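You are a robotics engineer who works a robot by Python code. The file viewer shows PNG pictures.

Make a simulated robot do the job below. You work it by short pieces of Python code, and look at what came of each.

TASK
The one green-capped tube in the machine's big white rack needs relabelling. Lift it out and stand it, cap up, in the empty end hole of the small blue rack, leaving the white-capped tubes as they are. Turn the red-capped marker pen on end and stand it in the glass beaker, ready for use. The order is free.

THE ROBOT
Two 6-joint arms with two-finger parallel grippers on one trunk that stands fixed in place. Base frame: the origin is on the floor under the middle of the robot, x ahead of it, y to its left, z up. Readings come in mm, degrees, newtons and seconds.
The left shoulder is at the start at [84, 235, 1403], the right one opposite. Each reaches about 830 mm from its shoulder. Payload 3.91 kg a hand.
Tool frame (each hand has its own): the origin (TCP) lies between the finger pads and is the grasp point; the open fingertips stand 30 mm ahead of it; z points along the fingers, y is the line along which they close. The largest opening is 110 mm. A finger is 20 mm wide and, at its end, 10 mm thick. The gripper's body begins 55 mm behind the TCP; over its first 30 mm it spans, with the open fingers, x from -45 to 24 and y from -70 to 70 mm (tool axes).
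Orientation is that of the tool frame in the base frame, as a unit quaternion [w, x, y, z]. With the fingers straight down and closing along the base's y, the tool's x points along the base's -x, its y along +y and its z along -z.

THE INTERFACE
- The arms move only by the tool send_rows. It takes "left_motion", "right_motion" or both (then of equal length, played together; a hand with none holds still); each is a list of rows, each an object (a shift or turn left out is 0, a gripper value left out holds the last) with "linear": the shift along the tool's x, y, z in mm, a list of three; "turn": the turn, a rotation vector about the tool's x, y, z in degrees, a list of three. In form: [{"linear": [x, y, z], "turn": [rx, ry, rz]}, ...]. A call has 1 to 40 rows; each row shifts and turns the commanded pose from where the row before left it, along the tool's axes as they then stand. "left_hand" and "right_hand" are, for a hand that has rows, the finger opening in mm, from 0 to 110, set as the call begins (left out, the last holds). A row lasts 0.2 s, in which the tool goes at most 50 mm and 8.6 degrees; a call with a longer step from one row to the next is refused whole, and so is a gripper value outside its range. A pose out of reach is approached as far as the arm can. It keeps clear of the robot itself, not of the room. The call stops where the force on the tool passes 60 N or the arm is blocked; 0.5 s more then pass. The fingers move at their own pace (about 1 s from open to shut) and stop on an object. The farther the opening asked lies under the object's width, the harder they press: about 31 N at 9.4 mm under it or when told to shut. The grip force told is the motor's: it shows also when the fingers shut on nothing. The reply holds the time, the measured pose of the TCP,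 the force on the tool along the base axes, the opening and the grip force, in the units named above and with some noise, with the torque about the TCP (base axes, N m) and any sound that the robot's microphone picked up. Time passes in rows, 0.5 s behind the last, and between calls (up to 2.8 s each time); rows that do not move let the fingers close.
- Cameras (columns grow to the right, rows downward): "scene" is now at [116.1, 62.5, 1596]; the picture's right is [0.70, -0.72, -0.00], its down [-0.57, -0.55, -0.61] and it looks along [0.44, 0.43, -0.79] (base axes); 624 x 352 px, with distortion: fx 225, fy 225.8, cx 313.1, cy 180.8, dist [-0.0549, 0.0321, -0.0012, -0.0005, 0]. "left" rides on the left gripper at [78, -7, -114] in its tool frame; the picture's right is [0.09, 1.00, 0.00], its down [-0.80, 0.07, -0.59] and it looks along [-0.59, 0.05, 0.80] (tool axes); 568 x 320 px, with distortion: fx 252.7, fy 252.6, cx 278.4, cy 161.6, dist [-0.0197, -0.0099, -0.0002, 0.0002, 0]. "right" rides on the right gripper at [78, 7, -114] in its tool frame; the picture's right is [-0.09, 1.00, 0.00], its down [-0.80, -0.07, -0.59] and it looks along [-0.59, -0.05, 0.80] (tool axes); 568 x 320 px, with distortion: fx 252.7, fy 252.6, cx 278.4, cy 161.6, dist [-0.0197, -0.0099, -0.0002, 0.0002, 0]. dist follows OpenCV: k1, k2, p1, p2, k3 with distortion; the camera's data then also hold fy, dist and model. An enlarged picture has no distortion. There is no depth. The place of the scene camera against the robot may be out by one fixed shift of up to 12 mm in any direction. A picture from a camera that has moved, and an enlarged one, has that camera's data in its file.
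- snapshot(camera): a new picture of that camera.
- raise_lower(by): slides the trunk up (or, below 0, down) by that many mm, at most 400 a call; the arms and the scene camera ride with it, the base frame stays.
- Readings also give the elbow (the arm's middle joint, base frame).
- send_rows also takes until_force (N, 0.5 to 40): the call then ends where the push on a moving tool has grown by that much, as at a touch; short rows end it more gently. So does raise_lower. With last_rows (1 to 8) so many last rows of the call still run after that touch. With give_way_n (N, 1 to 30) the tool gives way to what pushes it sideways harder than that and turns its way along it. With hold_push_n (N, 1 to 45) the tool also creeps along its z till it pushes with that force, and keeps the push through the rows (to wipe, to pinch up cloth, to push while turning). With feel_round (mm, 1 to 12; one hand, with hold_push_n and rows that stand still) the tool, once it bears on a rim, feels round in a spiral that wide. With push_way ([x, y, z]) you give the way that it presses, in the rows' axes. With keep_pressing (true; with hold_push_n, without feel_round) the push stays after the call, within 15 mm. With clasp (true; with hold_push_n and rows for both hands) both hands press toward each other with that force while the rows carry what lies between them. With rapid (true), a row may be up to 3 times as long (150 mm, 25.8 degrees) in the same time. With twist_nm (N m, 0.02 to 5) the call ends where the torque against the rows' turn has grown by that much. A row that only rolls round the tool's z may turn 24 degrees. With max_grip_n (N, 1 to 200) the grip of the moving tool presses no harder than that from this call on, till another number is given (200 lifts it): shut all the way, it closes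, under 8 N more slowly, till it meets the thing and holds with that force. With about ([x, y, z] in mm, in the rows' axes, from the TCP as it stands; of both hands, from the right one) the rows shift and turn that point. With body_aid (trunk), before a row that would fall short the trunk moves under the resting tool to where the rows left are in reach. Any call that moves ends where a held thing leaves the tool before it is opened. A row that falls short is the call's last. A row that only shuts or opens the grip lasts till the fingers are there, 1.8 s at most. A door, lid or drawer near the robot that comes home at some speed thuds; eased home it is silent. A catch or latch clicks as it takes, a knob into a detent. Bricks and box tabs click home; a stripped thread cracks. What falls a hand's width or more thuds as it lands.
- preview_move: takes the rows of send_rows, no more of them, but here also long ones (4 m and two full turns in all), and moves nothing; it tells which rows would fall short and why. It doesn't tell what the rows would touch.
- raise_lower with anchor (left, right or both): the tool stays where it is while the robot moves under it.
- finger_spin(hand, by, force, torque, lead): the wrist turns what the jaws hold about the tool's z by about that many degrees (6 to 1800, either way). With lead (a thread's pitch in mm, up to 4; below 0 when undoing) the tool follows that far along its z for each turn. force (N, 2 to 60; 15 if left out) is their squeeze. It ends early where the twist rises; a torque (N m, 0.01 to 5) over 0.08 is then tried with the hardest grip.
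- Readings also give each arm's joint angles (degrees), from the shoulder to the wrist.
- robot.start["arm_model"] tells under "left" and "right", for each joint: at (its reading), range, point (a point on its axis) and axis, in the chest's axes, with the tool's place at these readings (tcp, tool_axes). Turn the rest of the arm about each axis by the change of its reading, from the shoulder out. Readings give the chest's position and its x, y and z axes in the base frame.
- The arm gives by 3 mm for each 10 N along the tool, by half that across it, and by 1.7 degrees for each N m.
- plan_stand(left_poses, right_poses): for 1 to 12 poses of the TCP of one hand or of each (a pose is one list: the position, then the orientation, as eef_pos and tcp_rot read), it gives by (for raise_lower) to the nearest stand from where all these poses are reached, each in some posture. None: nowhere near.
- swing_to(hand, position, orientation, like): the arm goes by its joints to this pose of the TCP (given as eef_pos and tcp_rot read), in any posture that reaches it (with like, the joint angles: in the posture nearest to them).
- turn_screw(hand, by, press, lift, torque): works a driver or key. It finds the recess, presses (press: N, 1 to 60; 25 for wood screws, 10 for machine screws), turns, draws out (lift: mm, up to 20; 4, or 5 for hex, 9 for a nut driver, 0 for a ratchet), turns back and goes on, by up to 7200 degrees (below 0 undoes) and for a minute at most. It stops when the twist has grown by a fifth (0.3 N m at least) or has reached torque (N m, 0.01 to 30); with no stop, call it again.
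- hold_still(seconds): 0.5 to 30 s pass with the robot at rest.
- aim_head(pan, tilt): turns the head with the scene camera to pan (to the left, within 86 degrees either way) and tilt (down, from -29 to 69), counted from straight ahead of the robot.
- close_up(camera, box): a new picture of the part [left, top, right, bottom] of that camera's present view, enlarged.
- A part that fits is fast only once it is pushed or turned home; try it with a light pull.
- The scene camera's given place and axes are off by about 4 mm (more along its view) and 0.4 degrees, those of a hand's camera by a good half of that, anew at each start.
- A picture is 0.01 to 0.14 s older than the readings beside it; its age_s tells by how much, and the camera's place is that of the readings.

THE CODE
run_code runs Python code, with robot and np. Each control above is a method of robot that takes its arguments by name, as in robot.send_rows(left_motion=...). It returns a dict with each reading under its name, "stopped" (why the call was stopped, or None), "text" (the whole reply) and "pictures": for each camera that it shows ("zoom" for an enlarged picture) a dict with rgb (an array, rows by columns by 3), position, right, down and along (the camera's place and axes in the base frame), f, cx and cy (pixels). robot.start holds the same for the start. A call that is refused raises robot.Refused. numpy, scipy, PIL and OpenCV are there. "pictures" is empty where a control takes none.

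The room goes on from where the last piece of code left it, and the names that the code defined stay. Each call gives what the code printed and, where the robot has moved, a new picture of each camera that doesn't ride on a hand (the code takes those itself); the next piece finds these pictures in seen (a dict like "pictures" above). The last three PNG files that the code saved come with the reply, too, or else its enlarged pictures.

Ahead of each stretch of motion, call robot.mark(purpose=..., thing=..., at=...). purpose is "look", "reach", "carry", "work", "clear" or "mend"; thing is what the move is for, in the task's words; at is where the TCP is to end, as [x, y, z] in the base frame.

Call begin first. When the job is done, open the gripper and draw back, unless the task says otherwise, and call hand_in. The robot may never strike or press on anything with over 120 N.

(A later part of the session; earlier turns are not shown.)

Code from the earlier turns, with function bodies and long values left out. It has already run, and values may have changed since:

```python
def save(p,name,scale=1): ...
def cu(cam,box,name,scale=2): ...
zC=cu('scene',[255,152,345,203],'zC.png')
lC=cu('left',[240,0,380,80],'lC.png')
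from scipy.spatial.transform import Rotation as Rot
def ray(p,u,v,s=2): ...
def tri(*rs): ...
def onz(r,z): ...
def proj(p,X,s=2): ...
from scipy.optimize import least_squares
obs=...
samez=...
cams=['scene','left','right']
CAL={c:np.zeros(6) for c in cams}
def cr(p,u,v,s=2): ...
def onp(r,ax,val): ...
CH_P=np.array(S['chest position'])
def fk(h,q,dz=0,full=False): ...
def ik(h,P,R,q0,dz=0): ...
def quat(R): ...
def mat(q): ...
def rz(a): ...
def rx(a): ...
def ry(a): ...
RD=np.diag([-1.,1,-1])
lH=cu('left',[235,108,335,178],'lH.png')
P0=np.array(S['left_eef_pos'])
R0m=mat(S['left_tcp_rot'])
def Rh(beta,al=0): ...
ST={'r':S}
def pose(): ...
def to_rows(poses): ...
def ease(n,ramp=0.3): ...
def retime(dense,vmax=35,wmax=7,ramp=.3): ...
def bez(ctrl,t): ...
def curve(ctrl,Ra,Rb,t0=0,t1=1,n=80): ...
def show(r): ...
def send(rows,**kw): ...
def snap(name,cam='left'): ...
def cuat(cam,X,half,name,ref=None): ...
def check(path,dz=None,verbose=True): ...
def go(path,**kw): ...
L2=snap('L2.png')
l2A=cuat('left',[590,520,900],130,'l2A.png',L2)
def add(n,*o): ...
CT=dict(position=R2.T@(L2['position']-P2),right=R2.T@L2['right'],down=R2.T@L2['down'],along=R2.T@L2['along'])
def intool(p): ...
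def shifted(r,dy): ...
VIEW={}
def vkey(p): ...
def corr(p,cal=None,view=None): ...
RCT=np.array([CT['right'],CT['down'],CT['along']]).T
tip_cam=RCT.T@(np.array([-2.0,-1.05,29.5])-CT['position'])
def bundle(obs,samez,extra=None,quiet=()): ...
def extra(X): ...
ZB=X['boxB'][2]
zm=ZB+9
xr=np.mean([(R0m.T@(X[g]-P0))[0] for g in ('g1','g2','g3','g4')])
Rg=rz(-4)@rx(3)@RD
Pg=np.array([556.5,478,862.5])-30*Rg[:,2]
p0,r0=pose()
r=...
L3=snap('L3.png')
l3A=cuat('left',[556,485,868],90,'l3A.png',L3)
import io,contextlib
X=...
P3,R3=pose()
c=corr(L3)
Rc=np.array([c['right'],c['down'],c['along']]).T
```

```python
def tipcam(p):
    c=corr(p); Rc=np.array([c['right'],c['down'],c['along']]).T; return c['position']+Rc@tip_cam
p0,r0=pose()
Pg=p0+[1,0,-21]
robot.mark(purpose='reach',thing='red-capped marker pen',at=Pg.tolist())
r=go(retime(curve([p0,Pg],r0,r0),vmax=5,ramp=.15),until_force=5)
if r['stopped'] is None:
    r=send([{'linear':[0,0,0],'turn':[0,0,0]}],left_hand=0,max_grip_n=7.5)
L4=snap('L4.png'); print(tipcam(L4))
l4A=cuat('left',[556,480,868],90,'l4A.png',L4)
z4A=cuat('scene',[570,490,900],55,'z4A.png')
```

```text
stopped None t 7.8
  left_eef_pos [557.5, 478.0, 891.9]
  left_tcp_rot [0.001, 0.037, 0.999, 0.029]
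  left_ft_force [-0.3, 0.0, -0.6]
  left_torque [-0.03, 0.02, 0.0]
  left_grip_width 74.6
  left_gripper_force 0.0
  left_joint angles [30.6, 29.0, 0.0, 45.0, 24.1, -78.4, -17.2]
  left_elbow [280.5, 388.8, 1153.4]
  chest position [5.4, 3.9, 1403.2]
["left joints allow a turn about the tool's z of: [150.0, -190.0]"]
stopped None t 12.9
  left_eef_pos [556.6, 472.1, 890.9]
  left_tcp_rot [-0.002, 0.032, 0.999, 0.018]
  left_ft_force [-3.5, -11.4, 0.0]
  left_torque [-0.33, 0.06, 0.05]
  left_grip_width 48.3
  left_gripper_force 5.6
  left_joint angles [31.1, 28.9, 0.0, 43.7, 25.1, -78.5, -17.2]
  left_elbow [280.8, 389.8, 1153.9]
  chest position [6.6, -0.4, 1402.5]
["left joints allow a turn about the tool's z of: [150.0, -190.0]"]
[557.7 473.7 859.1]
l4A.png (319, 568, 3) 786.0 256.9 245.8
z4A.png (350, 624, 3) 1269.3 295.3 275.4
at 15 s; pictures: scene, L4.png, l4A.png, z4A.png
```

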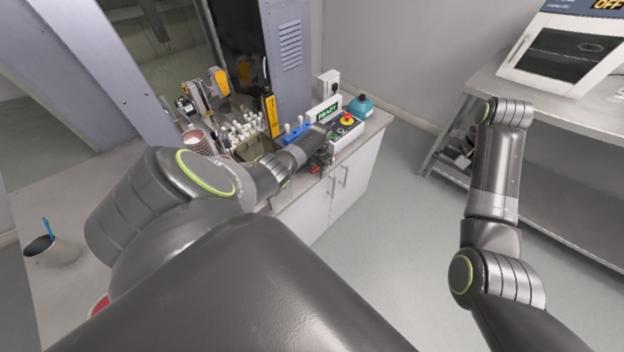

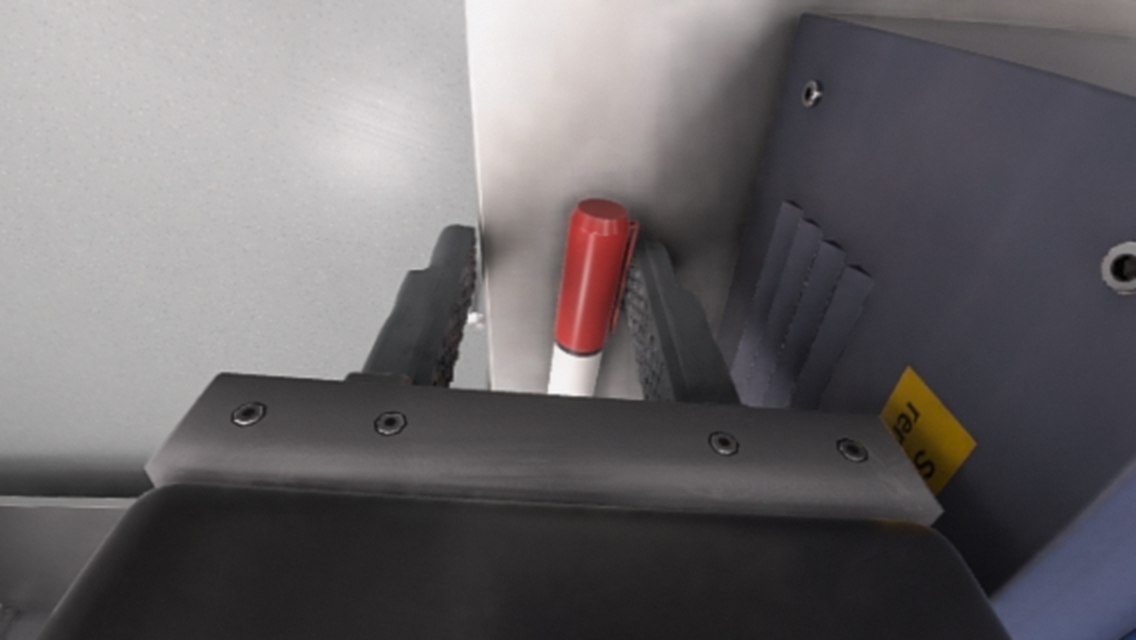

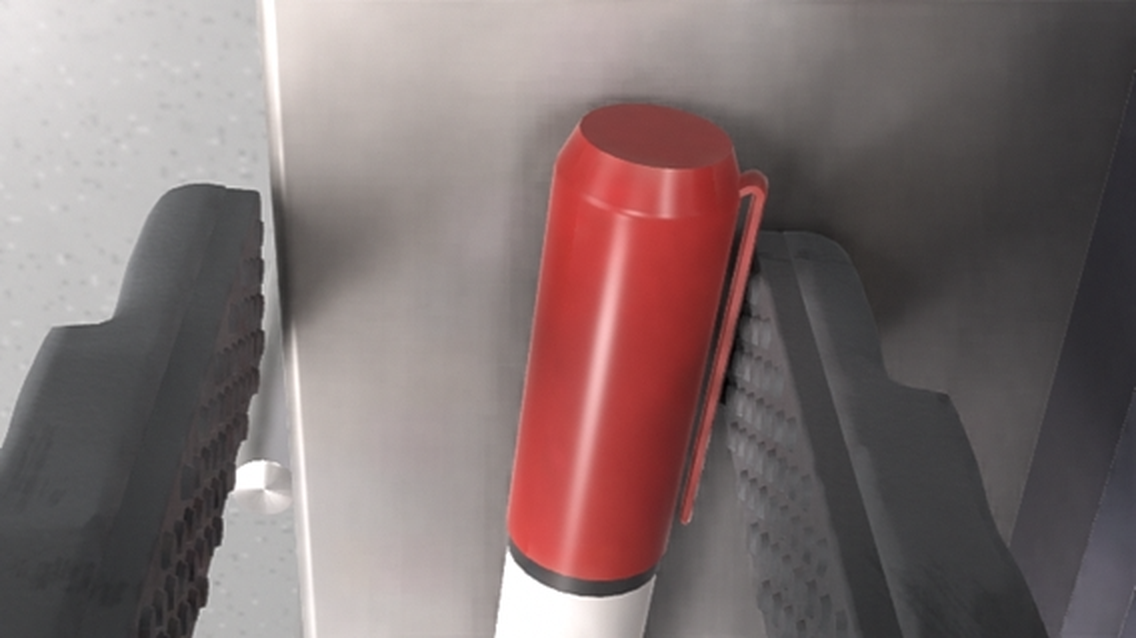

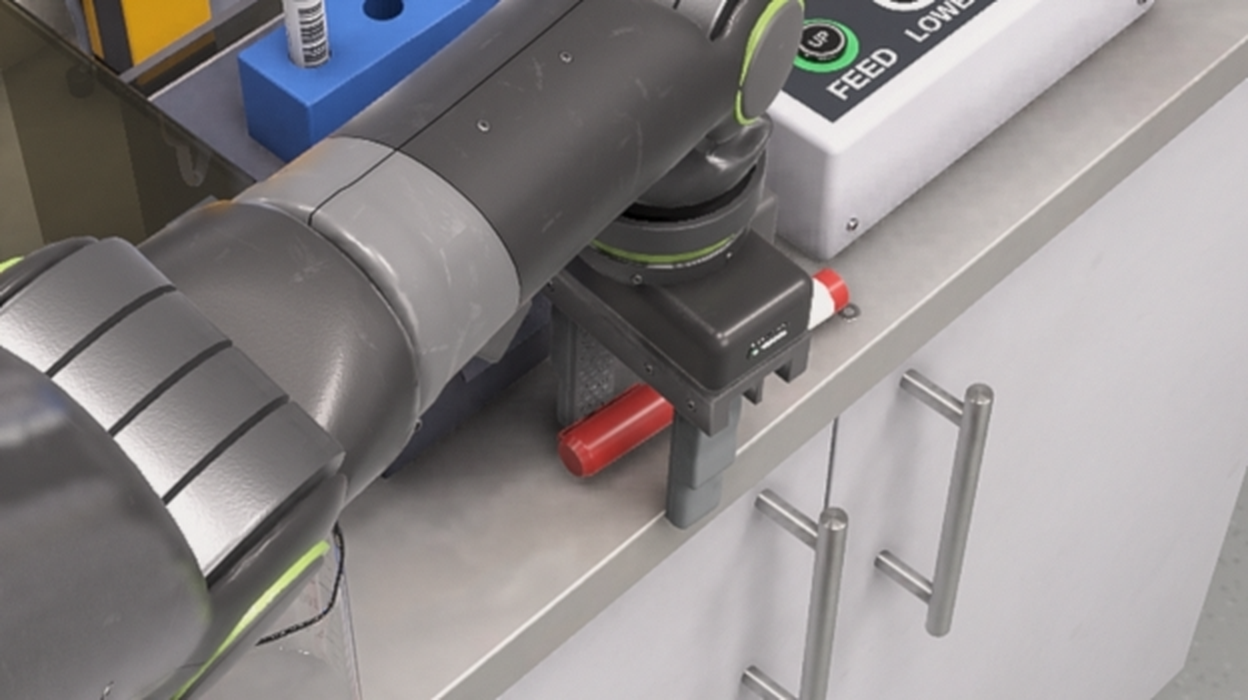

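```python
Rc0=r0.copy(); Pc0=np.array([557.5,478,891.9])
Rg=rx(-1.5)@Rc0
Pg=Pc0+30*Rc0[:,2]+[-1,-1.5,2.0]-30*Rg[:,2]
robot.mark(purpose='mend',thing='red-capped marker pen',at=Pg.tolist())
Z={'linear':[0,0,0],'turn':[0,0,0]}
rows=[Z,Z,Z]+to_rows(curve([Pc0,Pg],Rc0,Rg,n=3))
r=send(rows,left_hand=62)
L5=snap('L5.png'); print(tipcam(L5))
l5A=cuat('left',[556,480,868],90,'l5A.png',L5)
```

```text
stopped None t 18.1
  left_eef_pos [555.8, 477.8, 892.4]
  left_tcp_rot [0.005, 0.034, 0.999, 0.013]
  left_ft_force [0.7, 0.1, 0.3]
  left_torque [-0.01, 0.0, 0.01]
  left_grip_width 62.0
  left_gripper_force 0.1
  left_joint angles [30.4, 29.5, 0.0, 44.9, 26.4, -78.4, -17.7]
  left_elbow [277.4, 394.0, 1156.0]
  chest position [6.6, 2.4, 1402.2]
["left joints allow a turn about the tool's z of: [150.0, -190.0]"]
[556.6 477.5 860.7]
l5A.png (319, 568, 3) 793.7 275.6 245.1
at 18 s; pictures: scene, L5.png, l5A.png
```

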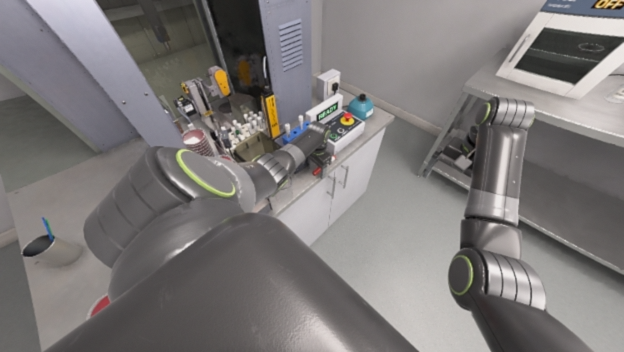

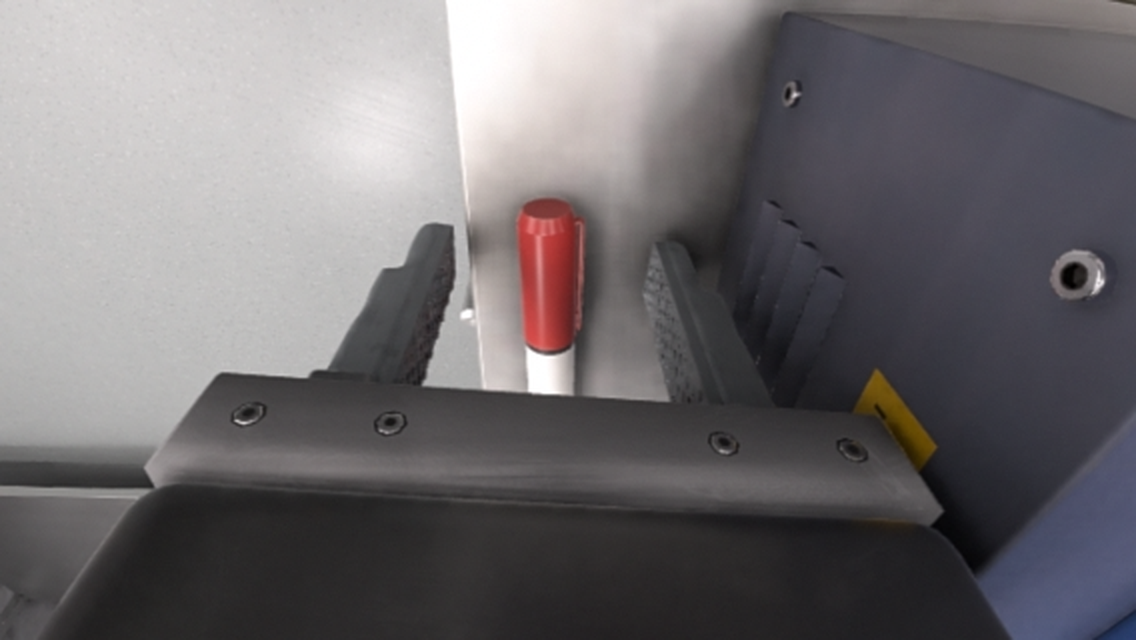

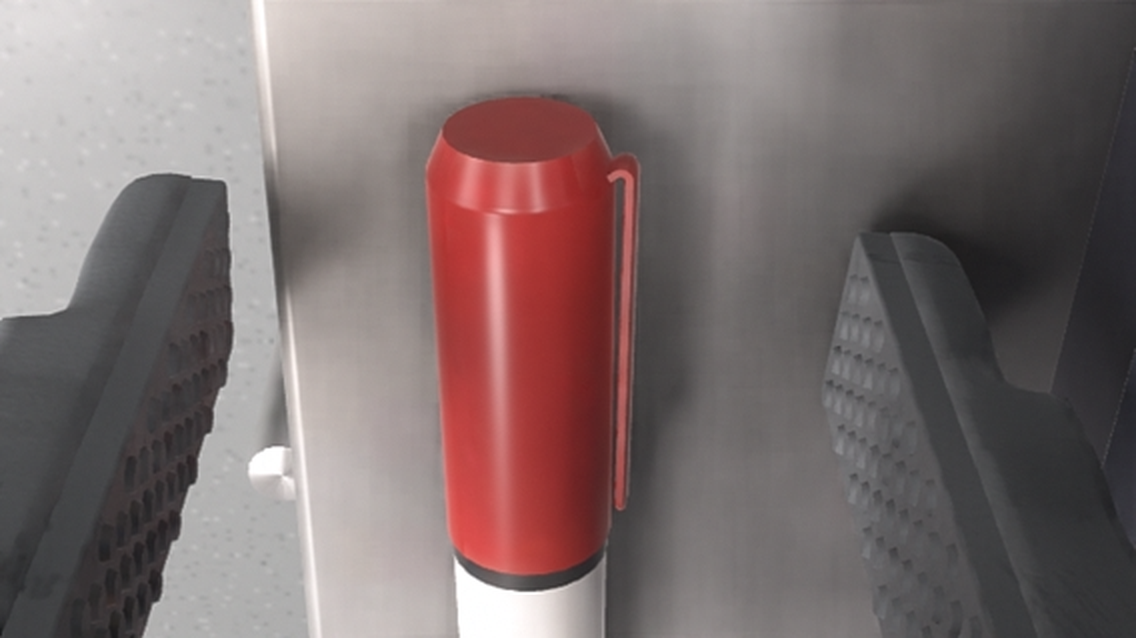

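```python
robot.mark(purpose='reach',thing='red-capped marker pen',at=pose()[0].tolist())
r=send([Z],left_hand=0,max_grip_n=12)
L6=snap('L6.png'); print(tipcam(L6))
l6A=cuat('left',[556,480,868],90,'l6A.png',L6)
z6A=cuat('scene',[590,480,880],50,'z6A.png')
```

```text
stopped None t 20.9
  left_eef_pos [555.7, 475.7, 893.0]
  left_tcp_rot [0.003, 0.034, 0.999, 0.012]
  left_ft_force [0.4, -0.4, -0.1]
  left_torque [0.0, 0.0, -0.03]
  left_grip_width 19.5
  left_gripper_force 11.5
  left_joint angles [30.5, 29.5, 0.0, 44.9, 26.4, -78.7, -17.7]
  left_elbow [277.4, 394.0, 1156.0]
  chest position [6.7, 2.3, 1402.1]
["left joints allow a turn about the tool's z of: [150.0, -190.0]"]
[557.1 477.3 861.7]
l6A.png (319, 568, 3) 793.7 275.6 251.4
z6A.png (350, 624, 3) 1397.7 255.9 273.1
at 21 s; pictures: scene, L6.png, l6A.png, z6A.png
```

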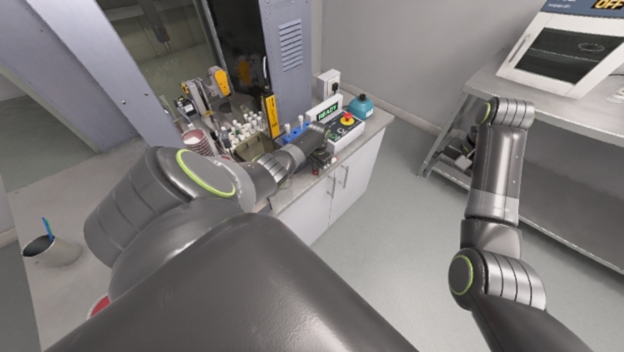

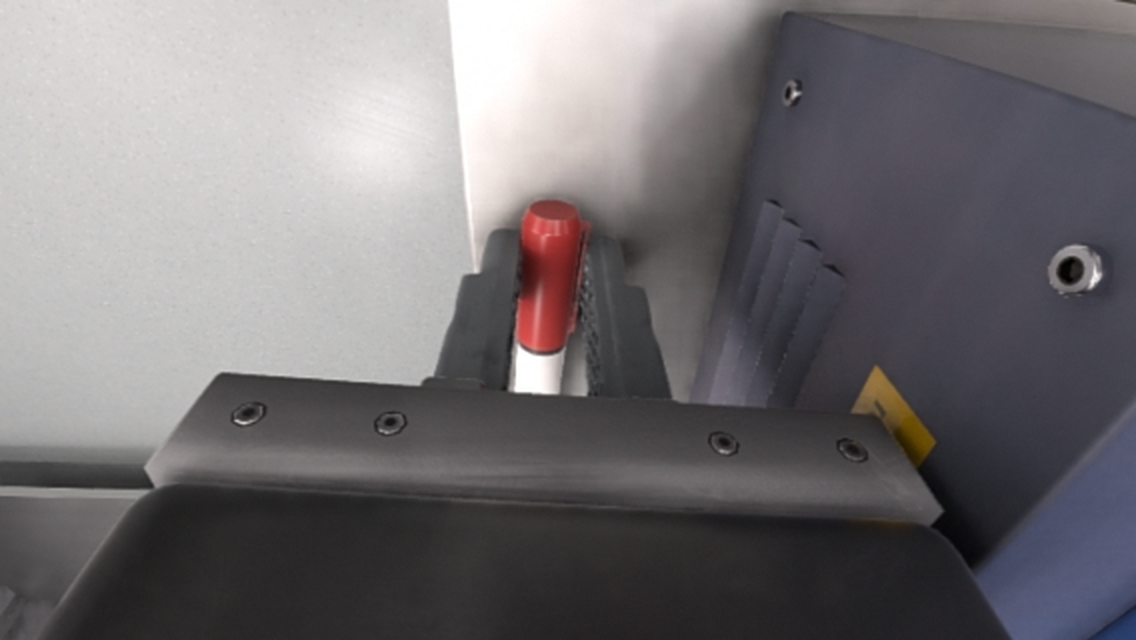

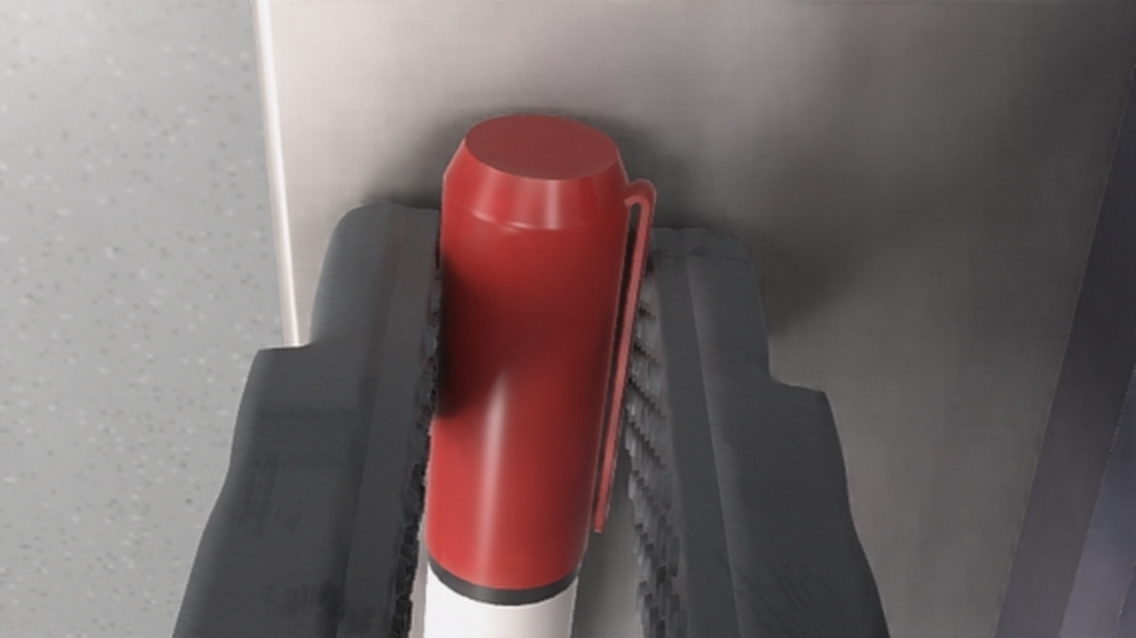

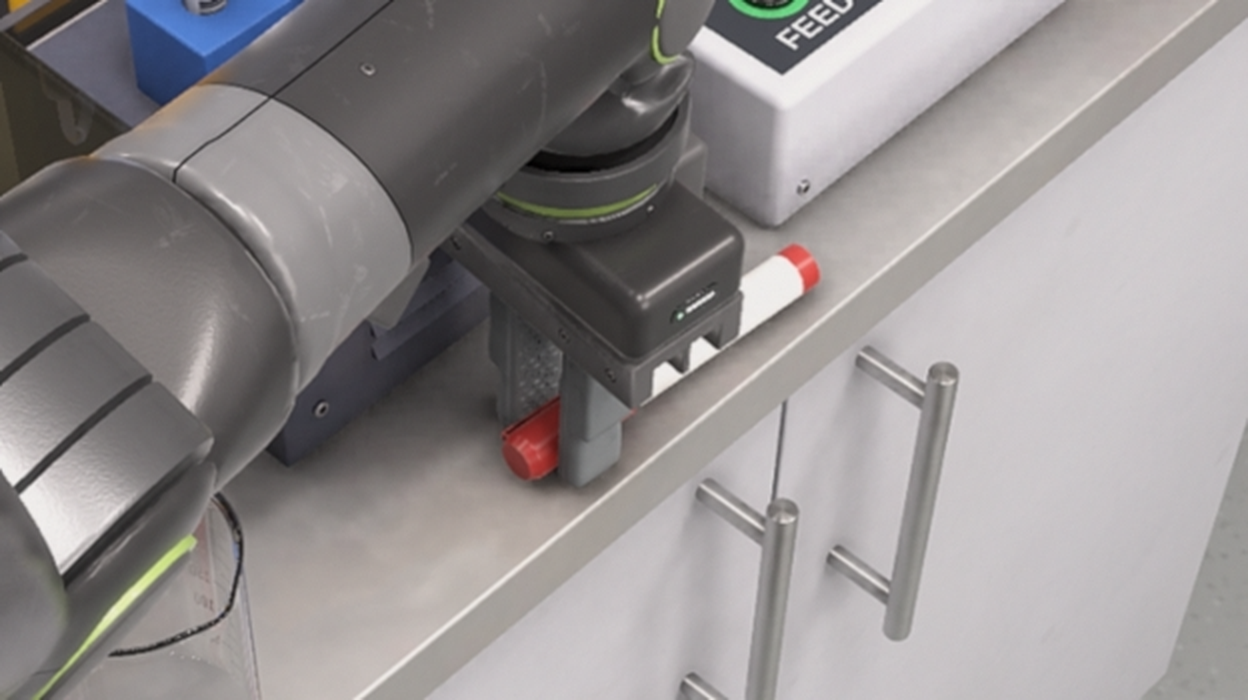

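```python
ZB=857.8
Pn,Rn=pose(); Pn=(tipcam(L6)+tipcam(L5))/2-30*Rn[:,2]
mc=onz(cr(l6A,542,147),866.3); mt=onz(cr(z6A,806,262),866.3); print(mc,mt,onz(cr(z6A,519,459),866.3))
mcT=Rn.T@(mc-Pn); mtT=Rn.T@(mt-Pn); print('in tool',mcT,mtT)
rimobs=[(lC,478,68),(lC,455,521),(lC,676,285),(lC,618,130),(lC,330,135),(lC,610,458),(lC,330,473),(zC,385,301),(zC,370,513),(zC,245,425),(zC,507,385),(zC,283,336),(zC,470,328),(zC,285,492)]
def f(x): return [np.linalg.norm(onz(cr(*o),x[2])[:2]-x[:2])-x[3] for o in rimobs]
s=least_squares(f,[382,485,955,34]); print('rim',s.x,np.abs(s.fun).max()); BK=s.x
BOX={'bench':([-400,450,0],[1100,1300,ZB]),'housing':([487,535,ZB],[651,652,972]),'cover':([335,562,ZB],[484,736,993]),'blue':([501,573,972],[638,611,1010]),
'bluetubes':([510,583,1010],[597,604,1063]),'ctrl':([675,488,ZB],[900,600,975]),'display':([675,590,ZB],[900,650,1030]),'post':([529,724,ZB],[570,765,1128]),'postcable':([548,735,1128],[572,752,1255]),
'scanner':([300,720,ZB],[363,790,1045]),'petri12':([205,495,ZB],[310,720,1020]),'petri3':([205,760,ZB],[305,890,1060]),'wall':([305,465,ZB],[325,800,975]),
'pillarL':([-100,740,ZB],[207,1300,1700]),'pillarR':([600,790,ZB],[850,1300,1700]),'beaker':([BK[0]-36,BK[1]-39,ZB],[BK[0]+36,BK[1]+36,BK[2]+1])}
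def grid(a,b,n=(3,3,3)): return np.array(np.meshgrid(*[np.linspace(a[i],b[i],n[i]) for i in range(3)])).reshape(3,-1).T
def handpts(w):
    cam=(RCT@grid([-23,-23,-28],[23,23,4]).T).T+CT['position']
    return {'fing':np.r_[grid([-10,w/2,5],[10,w/2+10,30]),grid([-10,-w/2-10,5],[10,-w/2,30]),grid([-12,-w/2-15,-55],[12,w/2+15,5],(3,4,5))],
     'body':np.r_[grid([-45,-55,-110],[24,55,-55],(5,8,5)),grid([-40,-40,-230],[40,40,-110],(3,3,6))],'cam':cam}
def dbox(P,b):
    d=np.maximum(np.array(b[0])-P,P-np.array(b[1])); return np.linalg.norm(np.maximum(d,0),axis=1)+np.minimum(d.max(1),0)
def clear(path,w,held=None,dz=None,qs=None,lim=35):
    if dz is None: dz=ST['r']['chest position'][2]-CH_P[2]
    if qs is None: qs=check(path,dz,False)
    hp=handpts(w); best={}
    for i,((p,R),q) in enumerate(zip(path,qs)):
        pts=fk('left',q,dz,True)[2]; t=np.linspace(0,1,12)[:,None]
        sets={k:(v@R.T+p,0) for k,v in hp.items()}
        sets['upper']=(pts[1]*(1-t)+pts[3]*t,70); sets['fore']=(pts[3]*(1-t)+pts[5]*t,55)
        if held is not None: sets['held']=((held[0]*(1-t)+held[1]*t)@R.T+p,held[2])
        for k,(P,rad) in sets.items():
            for n,b in BOX.items():
                d=dbox(P,b).min()-rad
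                if d<best.get((k,n),(lim,0))[0]: best[(k,n)]=(round(float(d),1),i)
    print(best)
qn=np.array(ST['r']['left_joint angles'])
Rb=Rh(70,3)
tail_end=np.array([BK[0],BK[1],ZB+2.5])
Pb=tail_end-Rb@mtT; Pb_up=Pb+[0,0,BK[2]-ZB+14]
print('Pb',Pb,Pb_up)
off=np.array([4,2,-2.])
q0,_=ik('left',Pn-off,Rn,qn)
q1,e1=ik('left',Pn+[0,-25,150]-off,Rn,qn)
q3,e3=ik('left',Pb_up-off,Rb,[-10,6,0,110,-80,-75,-100])
q2,e2=ik('left',Pb_up+[25,-8,60]-off,Rb,q3); print(q0,q1,q2,q3,e1,e2,e3)
def jcurve(qs,dz=0,n=100):
    out=[]
    for t in np.linspace(0,1,n):
        p,R=fk('left',bez(qs,t),dz); out.append((p+off,Rot.from_matrix(R).as_matrix()))
    return out
path=retime(jcurve([q0,q1,q2,q3]),vmax=32,wmax=7.5,ramp=.15)
for p,R in path: print(p,'tail',p+R@mtT,'z',np.round(R[:,2],2).tolist())
clear(path,20,(mcT,mtT,9)); clear(path[6:],20,(mcT,mtT,9))
print(len(path),robot.preview_move(left_motion=to_rows(path))['text'])
```

```text
[538.2 477.4 866.3] [675.1 468.  866.3] [539.6 477.4 866.3]
in tool [18.6 -1.1 24.8] [-118.6   -1.2   25.5]
rim [384.1 485.9 950.9  34.3] 0.6188801302547091
Pb [378.7 467.4 980.1] [ 378.7  467.4 1087.1]
[ 31.   29.3   0.   43.5  26.2 -78.2 -17.9] [  29.6   35.4    0.    74.3   32.3 -105.4   -6.1] [  -5.9    9.5    0.   120.6  -69.9  -76.6 -116. ] [ -12.4    8.5    0.   113.9  -74.   -71.6 -103.2] 1.494662794480546e-13 1.6546213302047885e-12 5.557007696055845e-13
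[556.7 476.7 891.2] tail [675.1 468.  866.3] z [0.01, 0.02, -1.0]
[557.8 476.3 895.5] tail [676.3 467.7 870.8] z [0.01, 0.02, -1.0]
[560.7 475.  908.7] tail [679.2 465.4 884.3] z [0.01, 0.03, -1.0]
[562.5 473.2 929.4] tail [680.3 457.1 905.3] z [0.02, 0.06, -1.0]
[560.3 472.6 943.5] tail [676.1 446.  918.7] z [0.04, 0.13, -0.99]
[556.7 472.7 951.7] tail [669.4 436.4 925.1] z [0.06, 0.2, -0.98]
[552.5 473.2 958. ] tail [661.1 428.1 928.3] z [0.09, 0.27, -0.96]
[547.7 473.8 963.7] tail [651.6 421.  929.8] z [0.11, 0.34, -0.93]
[542.4 474.4 969.5] tail [640.8 415.2 930.2] z [0.14, 0.41, -0.9]
[536.4 475.  975.7] tail [628.8 411.  930. ] z [0.18, 0.47, -0.86]
[529.6 475.5 982.6] tail [615.6 408.4 929.5] z [0.21, 0.53, -0.82]
[522.  475.9 990.4] tail [601.4 407.6 929.2] z [0.24, 0.59, -0.77]
[513.4 476.1 999.2] tail [586.  408.7 929.2] z [0.27, 0.65, -0.71]
[ 503.6  476.2 1008.9] tail [569.5 411.7 930. ] z [0.29, 0.7, -0.65]
[ 492.8  476.1 1019.6] tail [551.8 416.7 931.9] z [0.31, 0.75, -0.59]
[ 480.7  475.8 1031.1] tail [533.  423.5 934.9] z [0.33, 0.79, -0.52]
[ 467.5  475.3 1043.2] tail [512.9 431.9 939.4] z [0.34, 0.83, -0.44]
[ 453.2  474.4 1055.6] tail [491.6 441.4 945.3] z [0.35, 0.86, -0.37]
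[ 437.9  473.1 1068. ] tail [469.1 451.8 952.7] z [0.35, 0.89, -0.29]
[ 421.8  471.4 1079.8] tail [445.4 462.6 961.1] z [0.35, 0.91, -0.21]
[ 404.8  469.3 1089.9] tail [420.3 473.2 969.6] z [0.34, 0.93, -0.14]
[ 391.3  467.7 1094.2] tail [400.7 480.8 974. ] z [0.34, 0.94, -0.08]
[ 381.2  467.1 1090.8] tail [387.  485.2 971. ] z [0.34, 0.94, -0.05]
[ 378.7  467.4 1087.1] tail [384.1 485.9 967.4] z [0.34, 0.94, -0.05]
{('fing', 'bench'): (2.9, 0), ('fing', 'housing'): (26.6, 10), ('body', 'housing'): (3.1, 0), ('held', 'bench'): (-0.5, 0), ('held', 'ctrl'): (11.0, 0), ('held', 'housing'): (23.3, 11), ('held', 'beaker'): (6.5, 23)}
{('fing', 'housing'): (26.6, 4), ('held', 'housing'): (23.3, 5), ('held', 'beaker'): (6.5, 17)}
24 every row is in reach
at 21 s; pictures: scene
```

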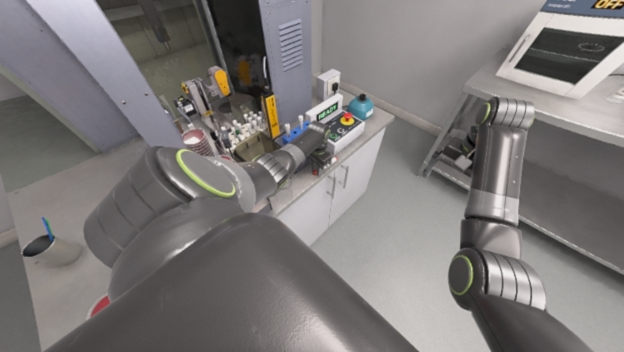

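```python
Rb=Rh(70,0); mtT=np.array([-116.5,-1.2,25.2])
Pb=tail_end-Rb@mtT; Pb_up=Pb+[0,0,BK[2]-ZB+14]
q3,e3=ik('left',Pb_up-off,Rb,q3); q2,e2=ik('left',Pb_up+[20,-5,85]-off,Rb,q3)
path=retime(jcurve([q0,q1,q2,q3]),vmax=30,wmax=7.5,ramp=.15)
print([ (p+R@mtT).round().tolist() for p,R in path[-7:]]); clear(path[4:],20,(mcT,mtT,9))
robot.mark(purpose='carry',thing='red-capped marker pen',at=Pb.tolist())
r=go(path,max_grip_n=15)
L7=snap('L7.png'); print(tipcam(L7),Pb_up+30*Rb[:,2])
z7A=cuat('scene',[384,486,990],75,'z7A.png')
```

```text
[[484.0, 449.0, 957.0], [462.0, 459.0, 965.0], [438.0, 469.0, 973.0], [414.0, 478.0, 979.0], [396.0, 484.0, 979.0], [386.0, 486.0, 971.0], [384.0, 486.0, 967.0]]
{('fing', 'housing'): (26.8, 6), ('body', 'housing'): (32.7, 0), ('held', 'ctrl'): (29.5, 0), ('held', 'housing'): (24.2, 7), ('held', 'beaker'): (6.5, 20)}
stopped None t 25.9
  left_eef_pos [373.5, 463.1, 1084.9]
  left_tcp_rot [-0.407, 0.578, 0.404, 0.58]
  left_ft_force [-0.8, -0.2, -0.6]
  left_torque [-0.01, 0.01, -0.01]
  left_grip_width 19.6
  left_gripper_force 15.3
  left_joint angles [-13.2, 7.1, 0.0, 112.0, -79.8, -69.7, -99.4]
  left_elbow [15.1, 277.3, 1057.6]
  chest position [4.6, 2.2, 1402.7]
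["left joints allow a turn about the tool's z of: [70.0, -270.0]"]
[ 384.4  490.7 1084.4] [ 386.9  490.  1083.9]
z7A.png (350, 624, 3) 926.9 450.6 202.9
at 26 s; pictures: scene, L7.png, z7A.png
```

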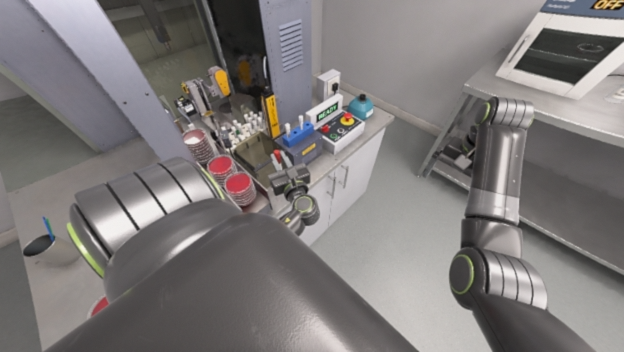

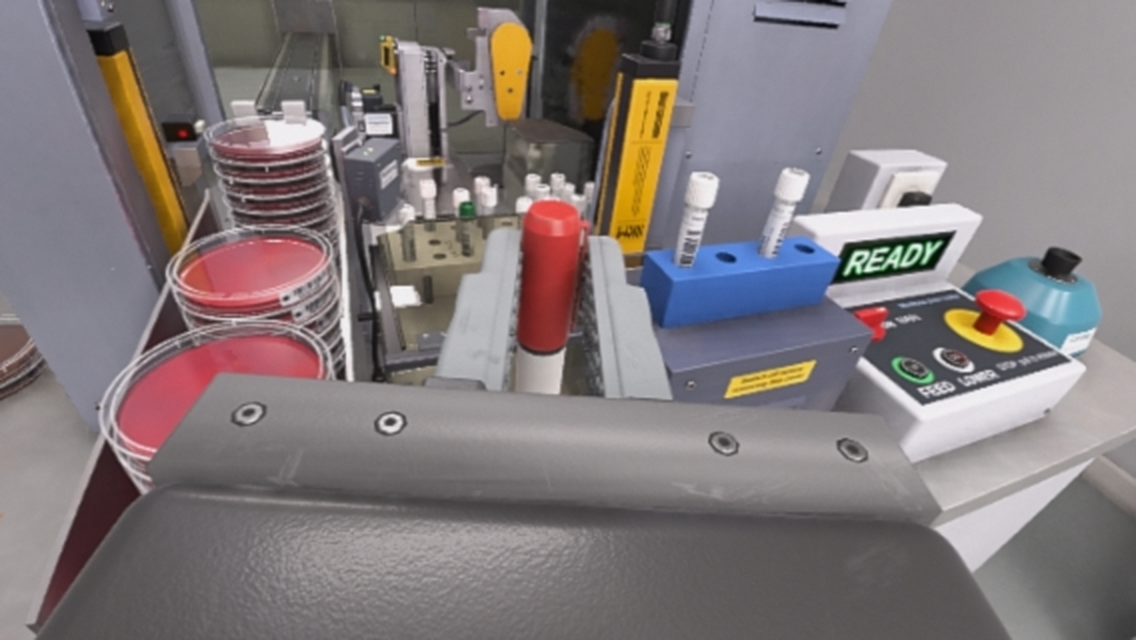

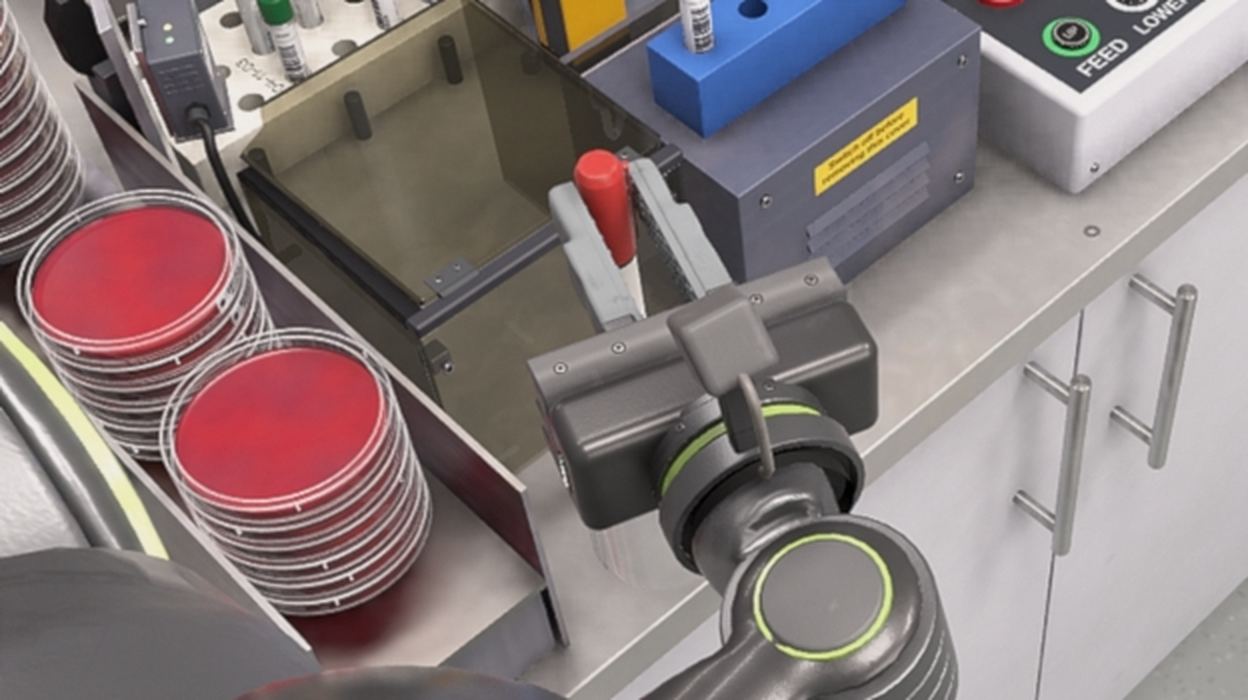

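```python
l7A=cu('left',[160,55,310,140],'l7A.png'); l7A['cam']='left'
l7B=cu('left',[305,75,465,205],'l7B.png'); l7B['cam']='left'
z7B=cuat('scene',[570,592,1020],42,'z7B.png')
l7C=robot.close_up(camera='left',box=[0,0,230,200])['pictures']['zoom']; l7C['cam']='left'
z7C=robot.close_up(camera='scene',box=[150,90,290,210])['pictures']['zoom']; z7C['cam']='scene'
```

```text
l7A.png (319, 568, 3) 937.5 446.7 399.3
l7B.png (319, 568, 3) 609.6 22.7 212.6
z7B.png (350, 624, 3) 1659.3 424.4 561.4
at 26 s; pictures: l7A.png, l7B.png, z7B.png
```

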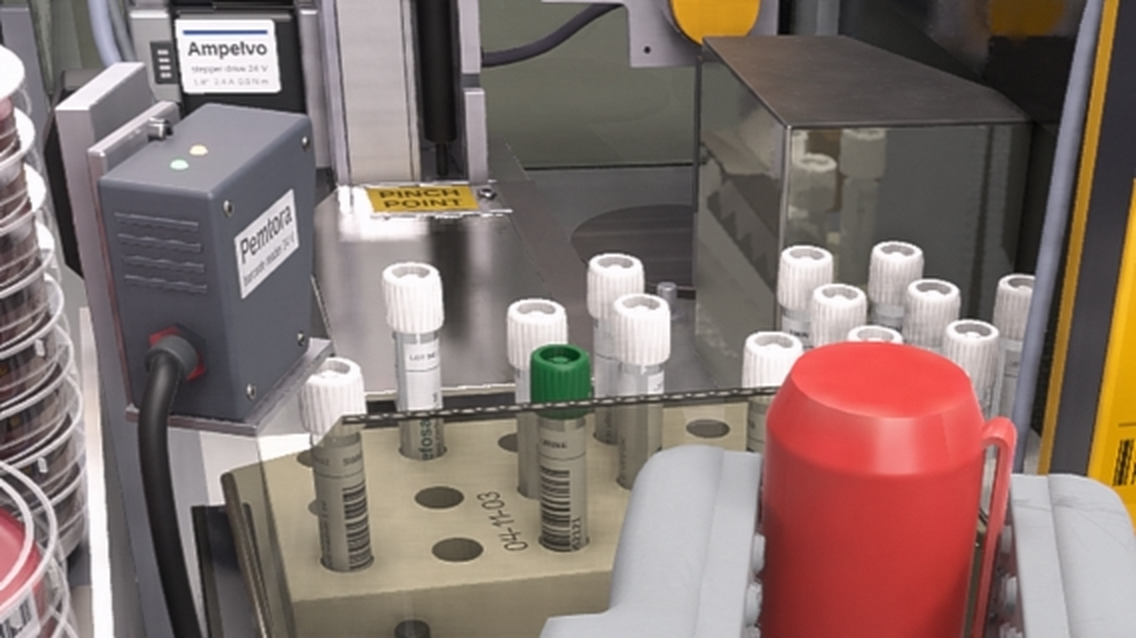

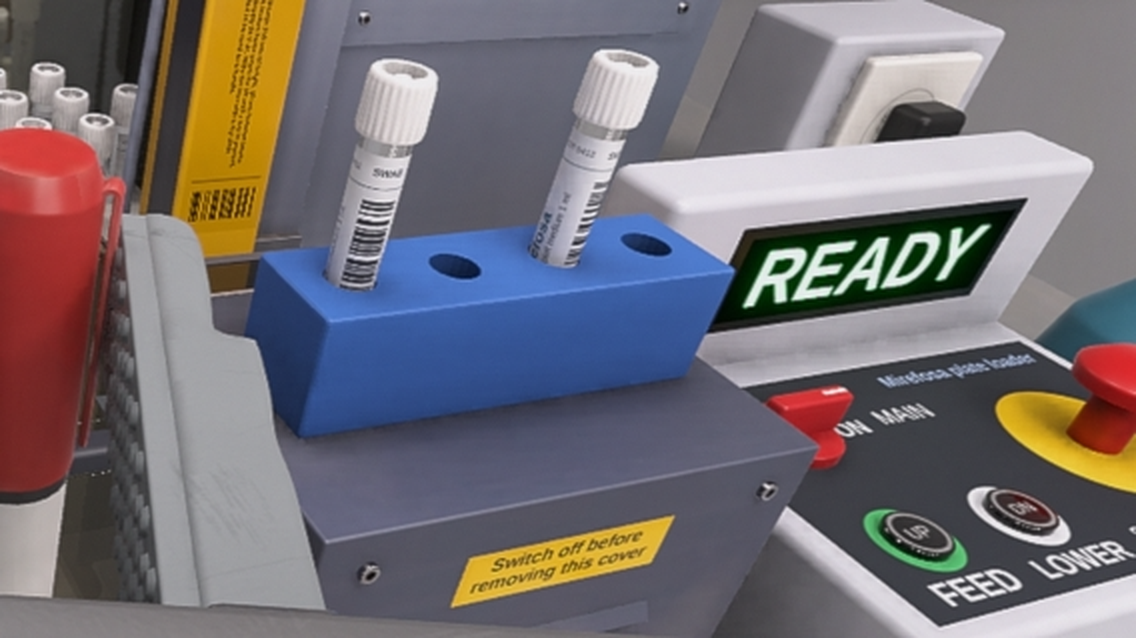

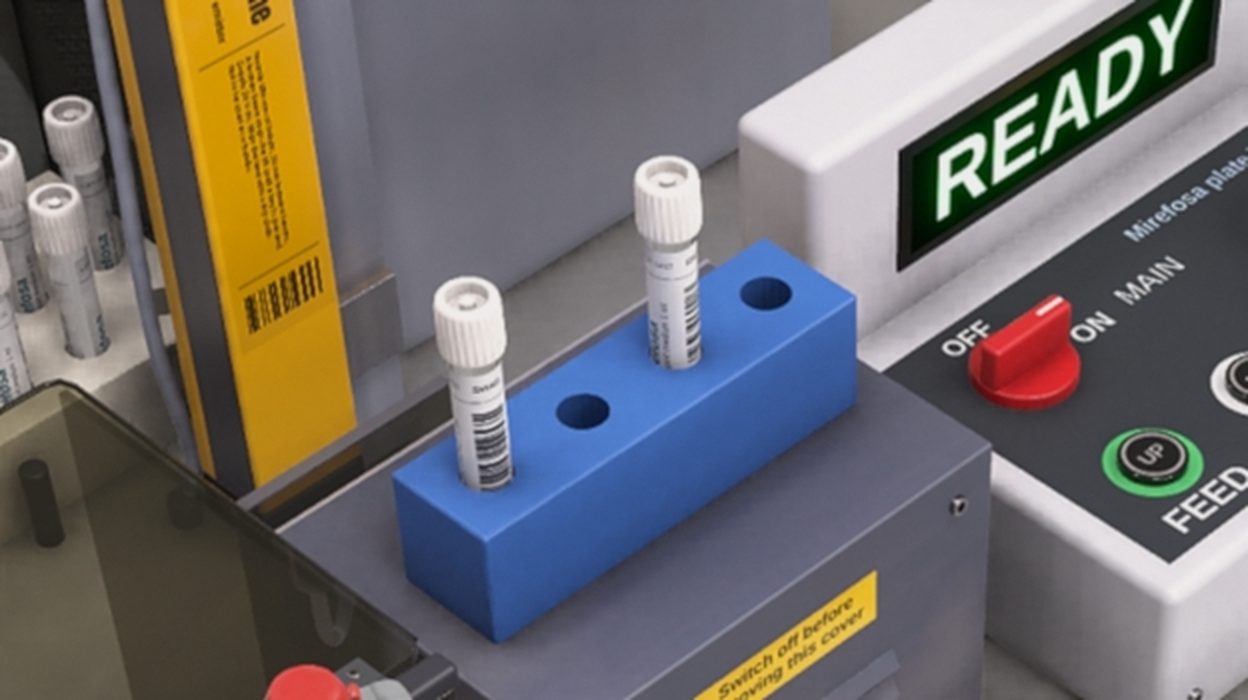

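```python
robot.mark(purpose='carry',thing='red-capped marker pen',at=Pb.tolist())
p0,r0=pose()
clear([(Pb,Rb)],45,lim=50)
r=go(retime(curve([p0,p0+[2,0,-95]],r0,r0),vmax=25))
if r and r['stopped'] is None:
    p0,r0=pose()
    r=go(curve([p0,p0+[0,0,-18]],r0,r0,n=10),until_force=2.5)
L8=snap('L8.png'); print(tipcam(L8),Pb+30*Rb[:,2])
z8A=cuat('scene',[384,486,930],55,'z8A.png')
```

```text
{('fing', 'petri12'): (36.6, 0), ('fing', 'wall'): (13.0, 0), ('fing', 'beaker'): (12.9, 0), ('body', 'wall'): (36.1, 0), ('body', 'beaker'): (31.3, 0)}
stopped None t 27.4
  left_eef_pos [378.7, 461.6, 990.8]
  left_tcp_rot [-0.407, 0.577, 0.405, 0.581]
  left_ft_force [-0.2, 0.2, 0.0]
  left_torque [0.0, 0.0, 0.0]
  left_grip_width 19.6
  left_gripper_force 15.1
  left_joint angles [-11.7, 5.1, 0.0, 92.1, -89.0, -67.7, -79.7]
  left_elbow [25.8, 265.9, 1058.9]
  chest position [4.8, 2.2, 1402.7]
["left joints allow a turn about the tool's z of: [90.0, -250.0]"]
stopped stopped in row 8 (left hand): the force on the tool changed by as much as was asked; the commanded pose now lies on the row's line, as far along as the tool got t 29.6
  left_eef_pos [377.1, 461.2, 979.4]
  left_tcp_rot [-0.407, 0.577, 0.405, 0.58]
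  left_ft_force [0.6, 1.0, 0.5]
  left_torque [0.05, -0.02, 0.02]
  left_grip_width 19.6
  left_gripper_force 15.0
  left_joint angles [-11.2, 5.2, 0.0, 89.4, -89.8, -67.8, -77.2]
  left_elbow [29.3, 266.0, 1057.2]
  chest position [4.8, 2.3, 1402.6]
["left joints allow a turn about the tool's z of: [90.0, -250.0]", "stopped in row 8 (left hand): the force on the tool changed by as much as was asked; the commanded pose now lies on the row's line, as far along as the tool got"]
[388.4 491.3 978.8] [386.9 490.  976.8]
z8A.png (350, 624, 3) 1264.2 488.4 151.0
at 30 s; pictures: scene, L8.png, z8A.png
```

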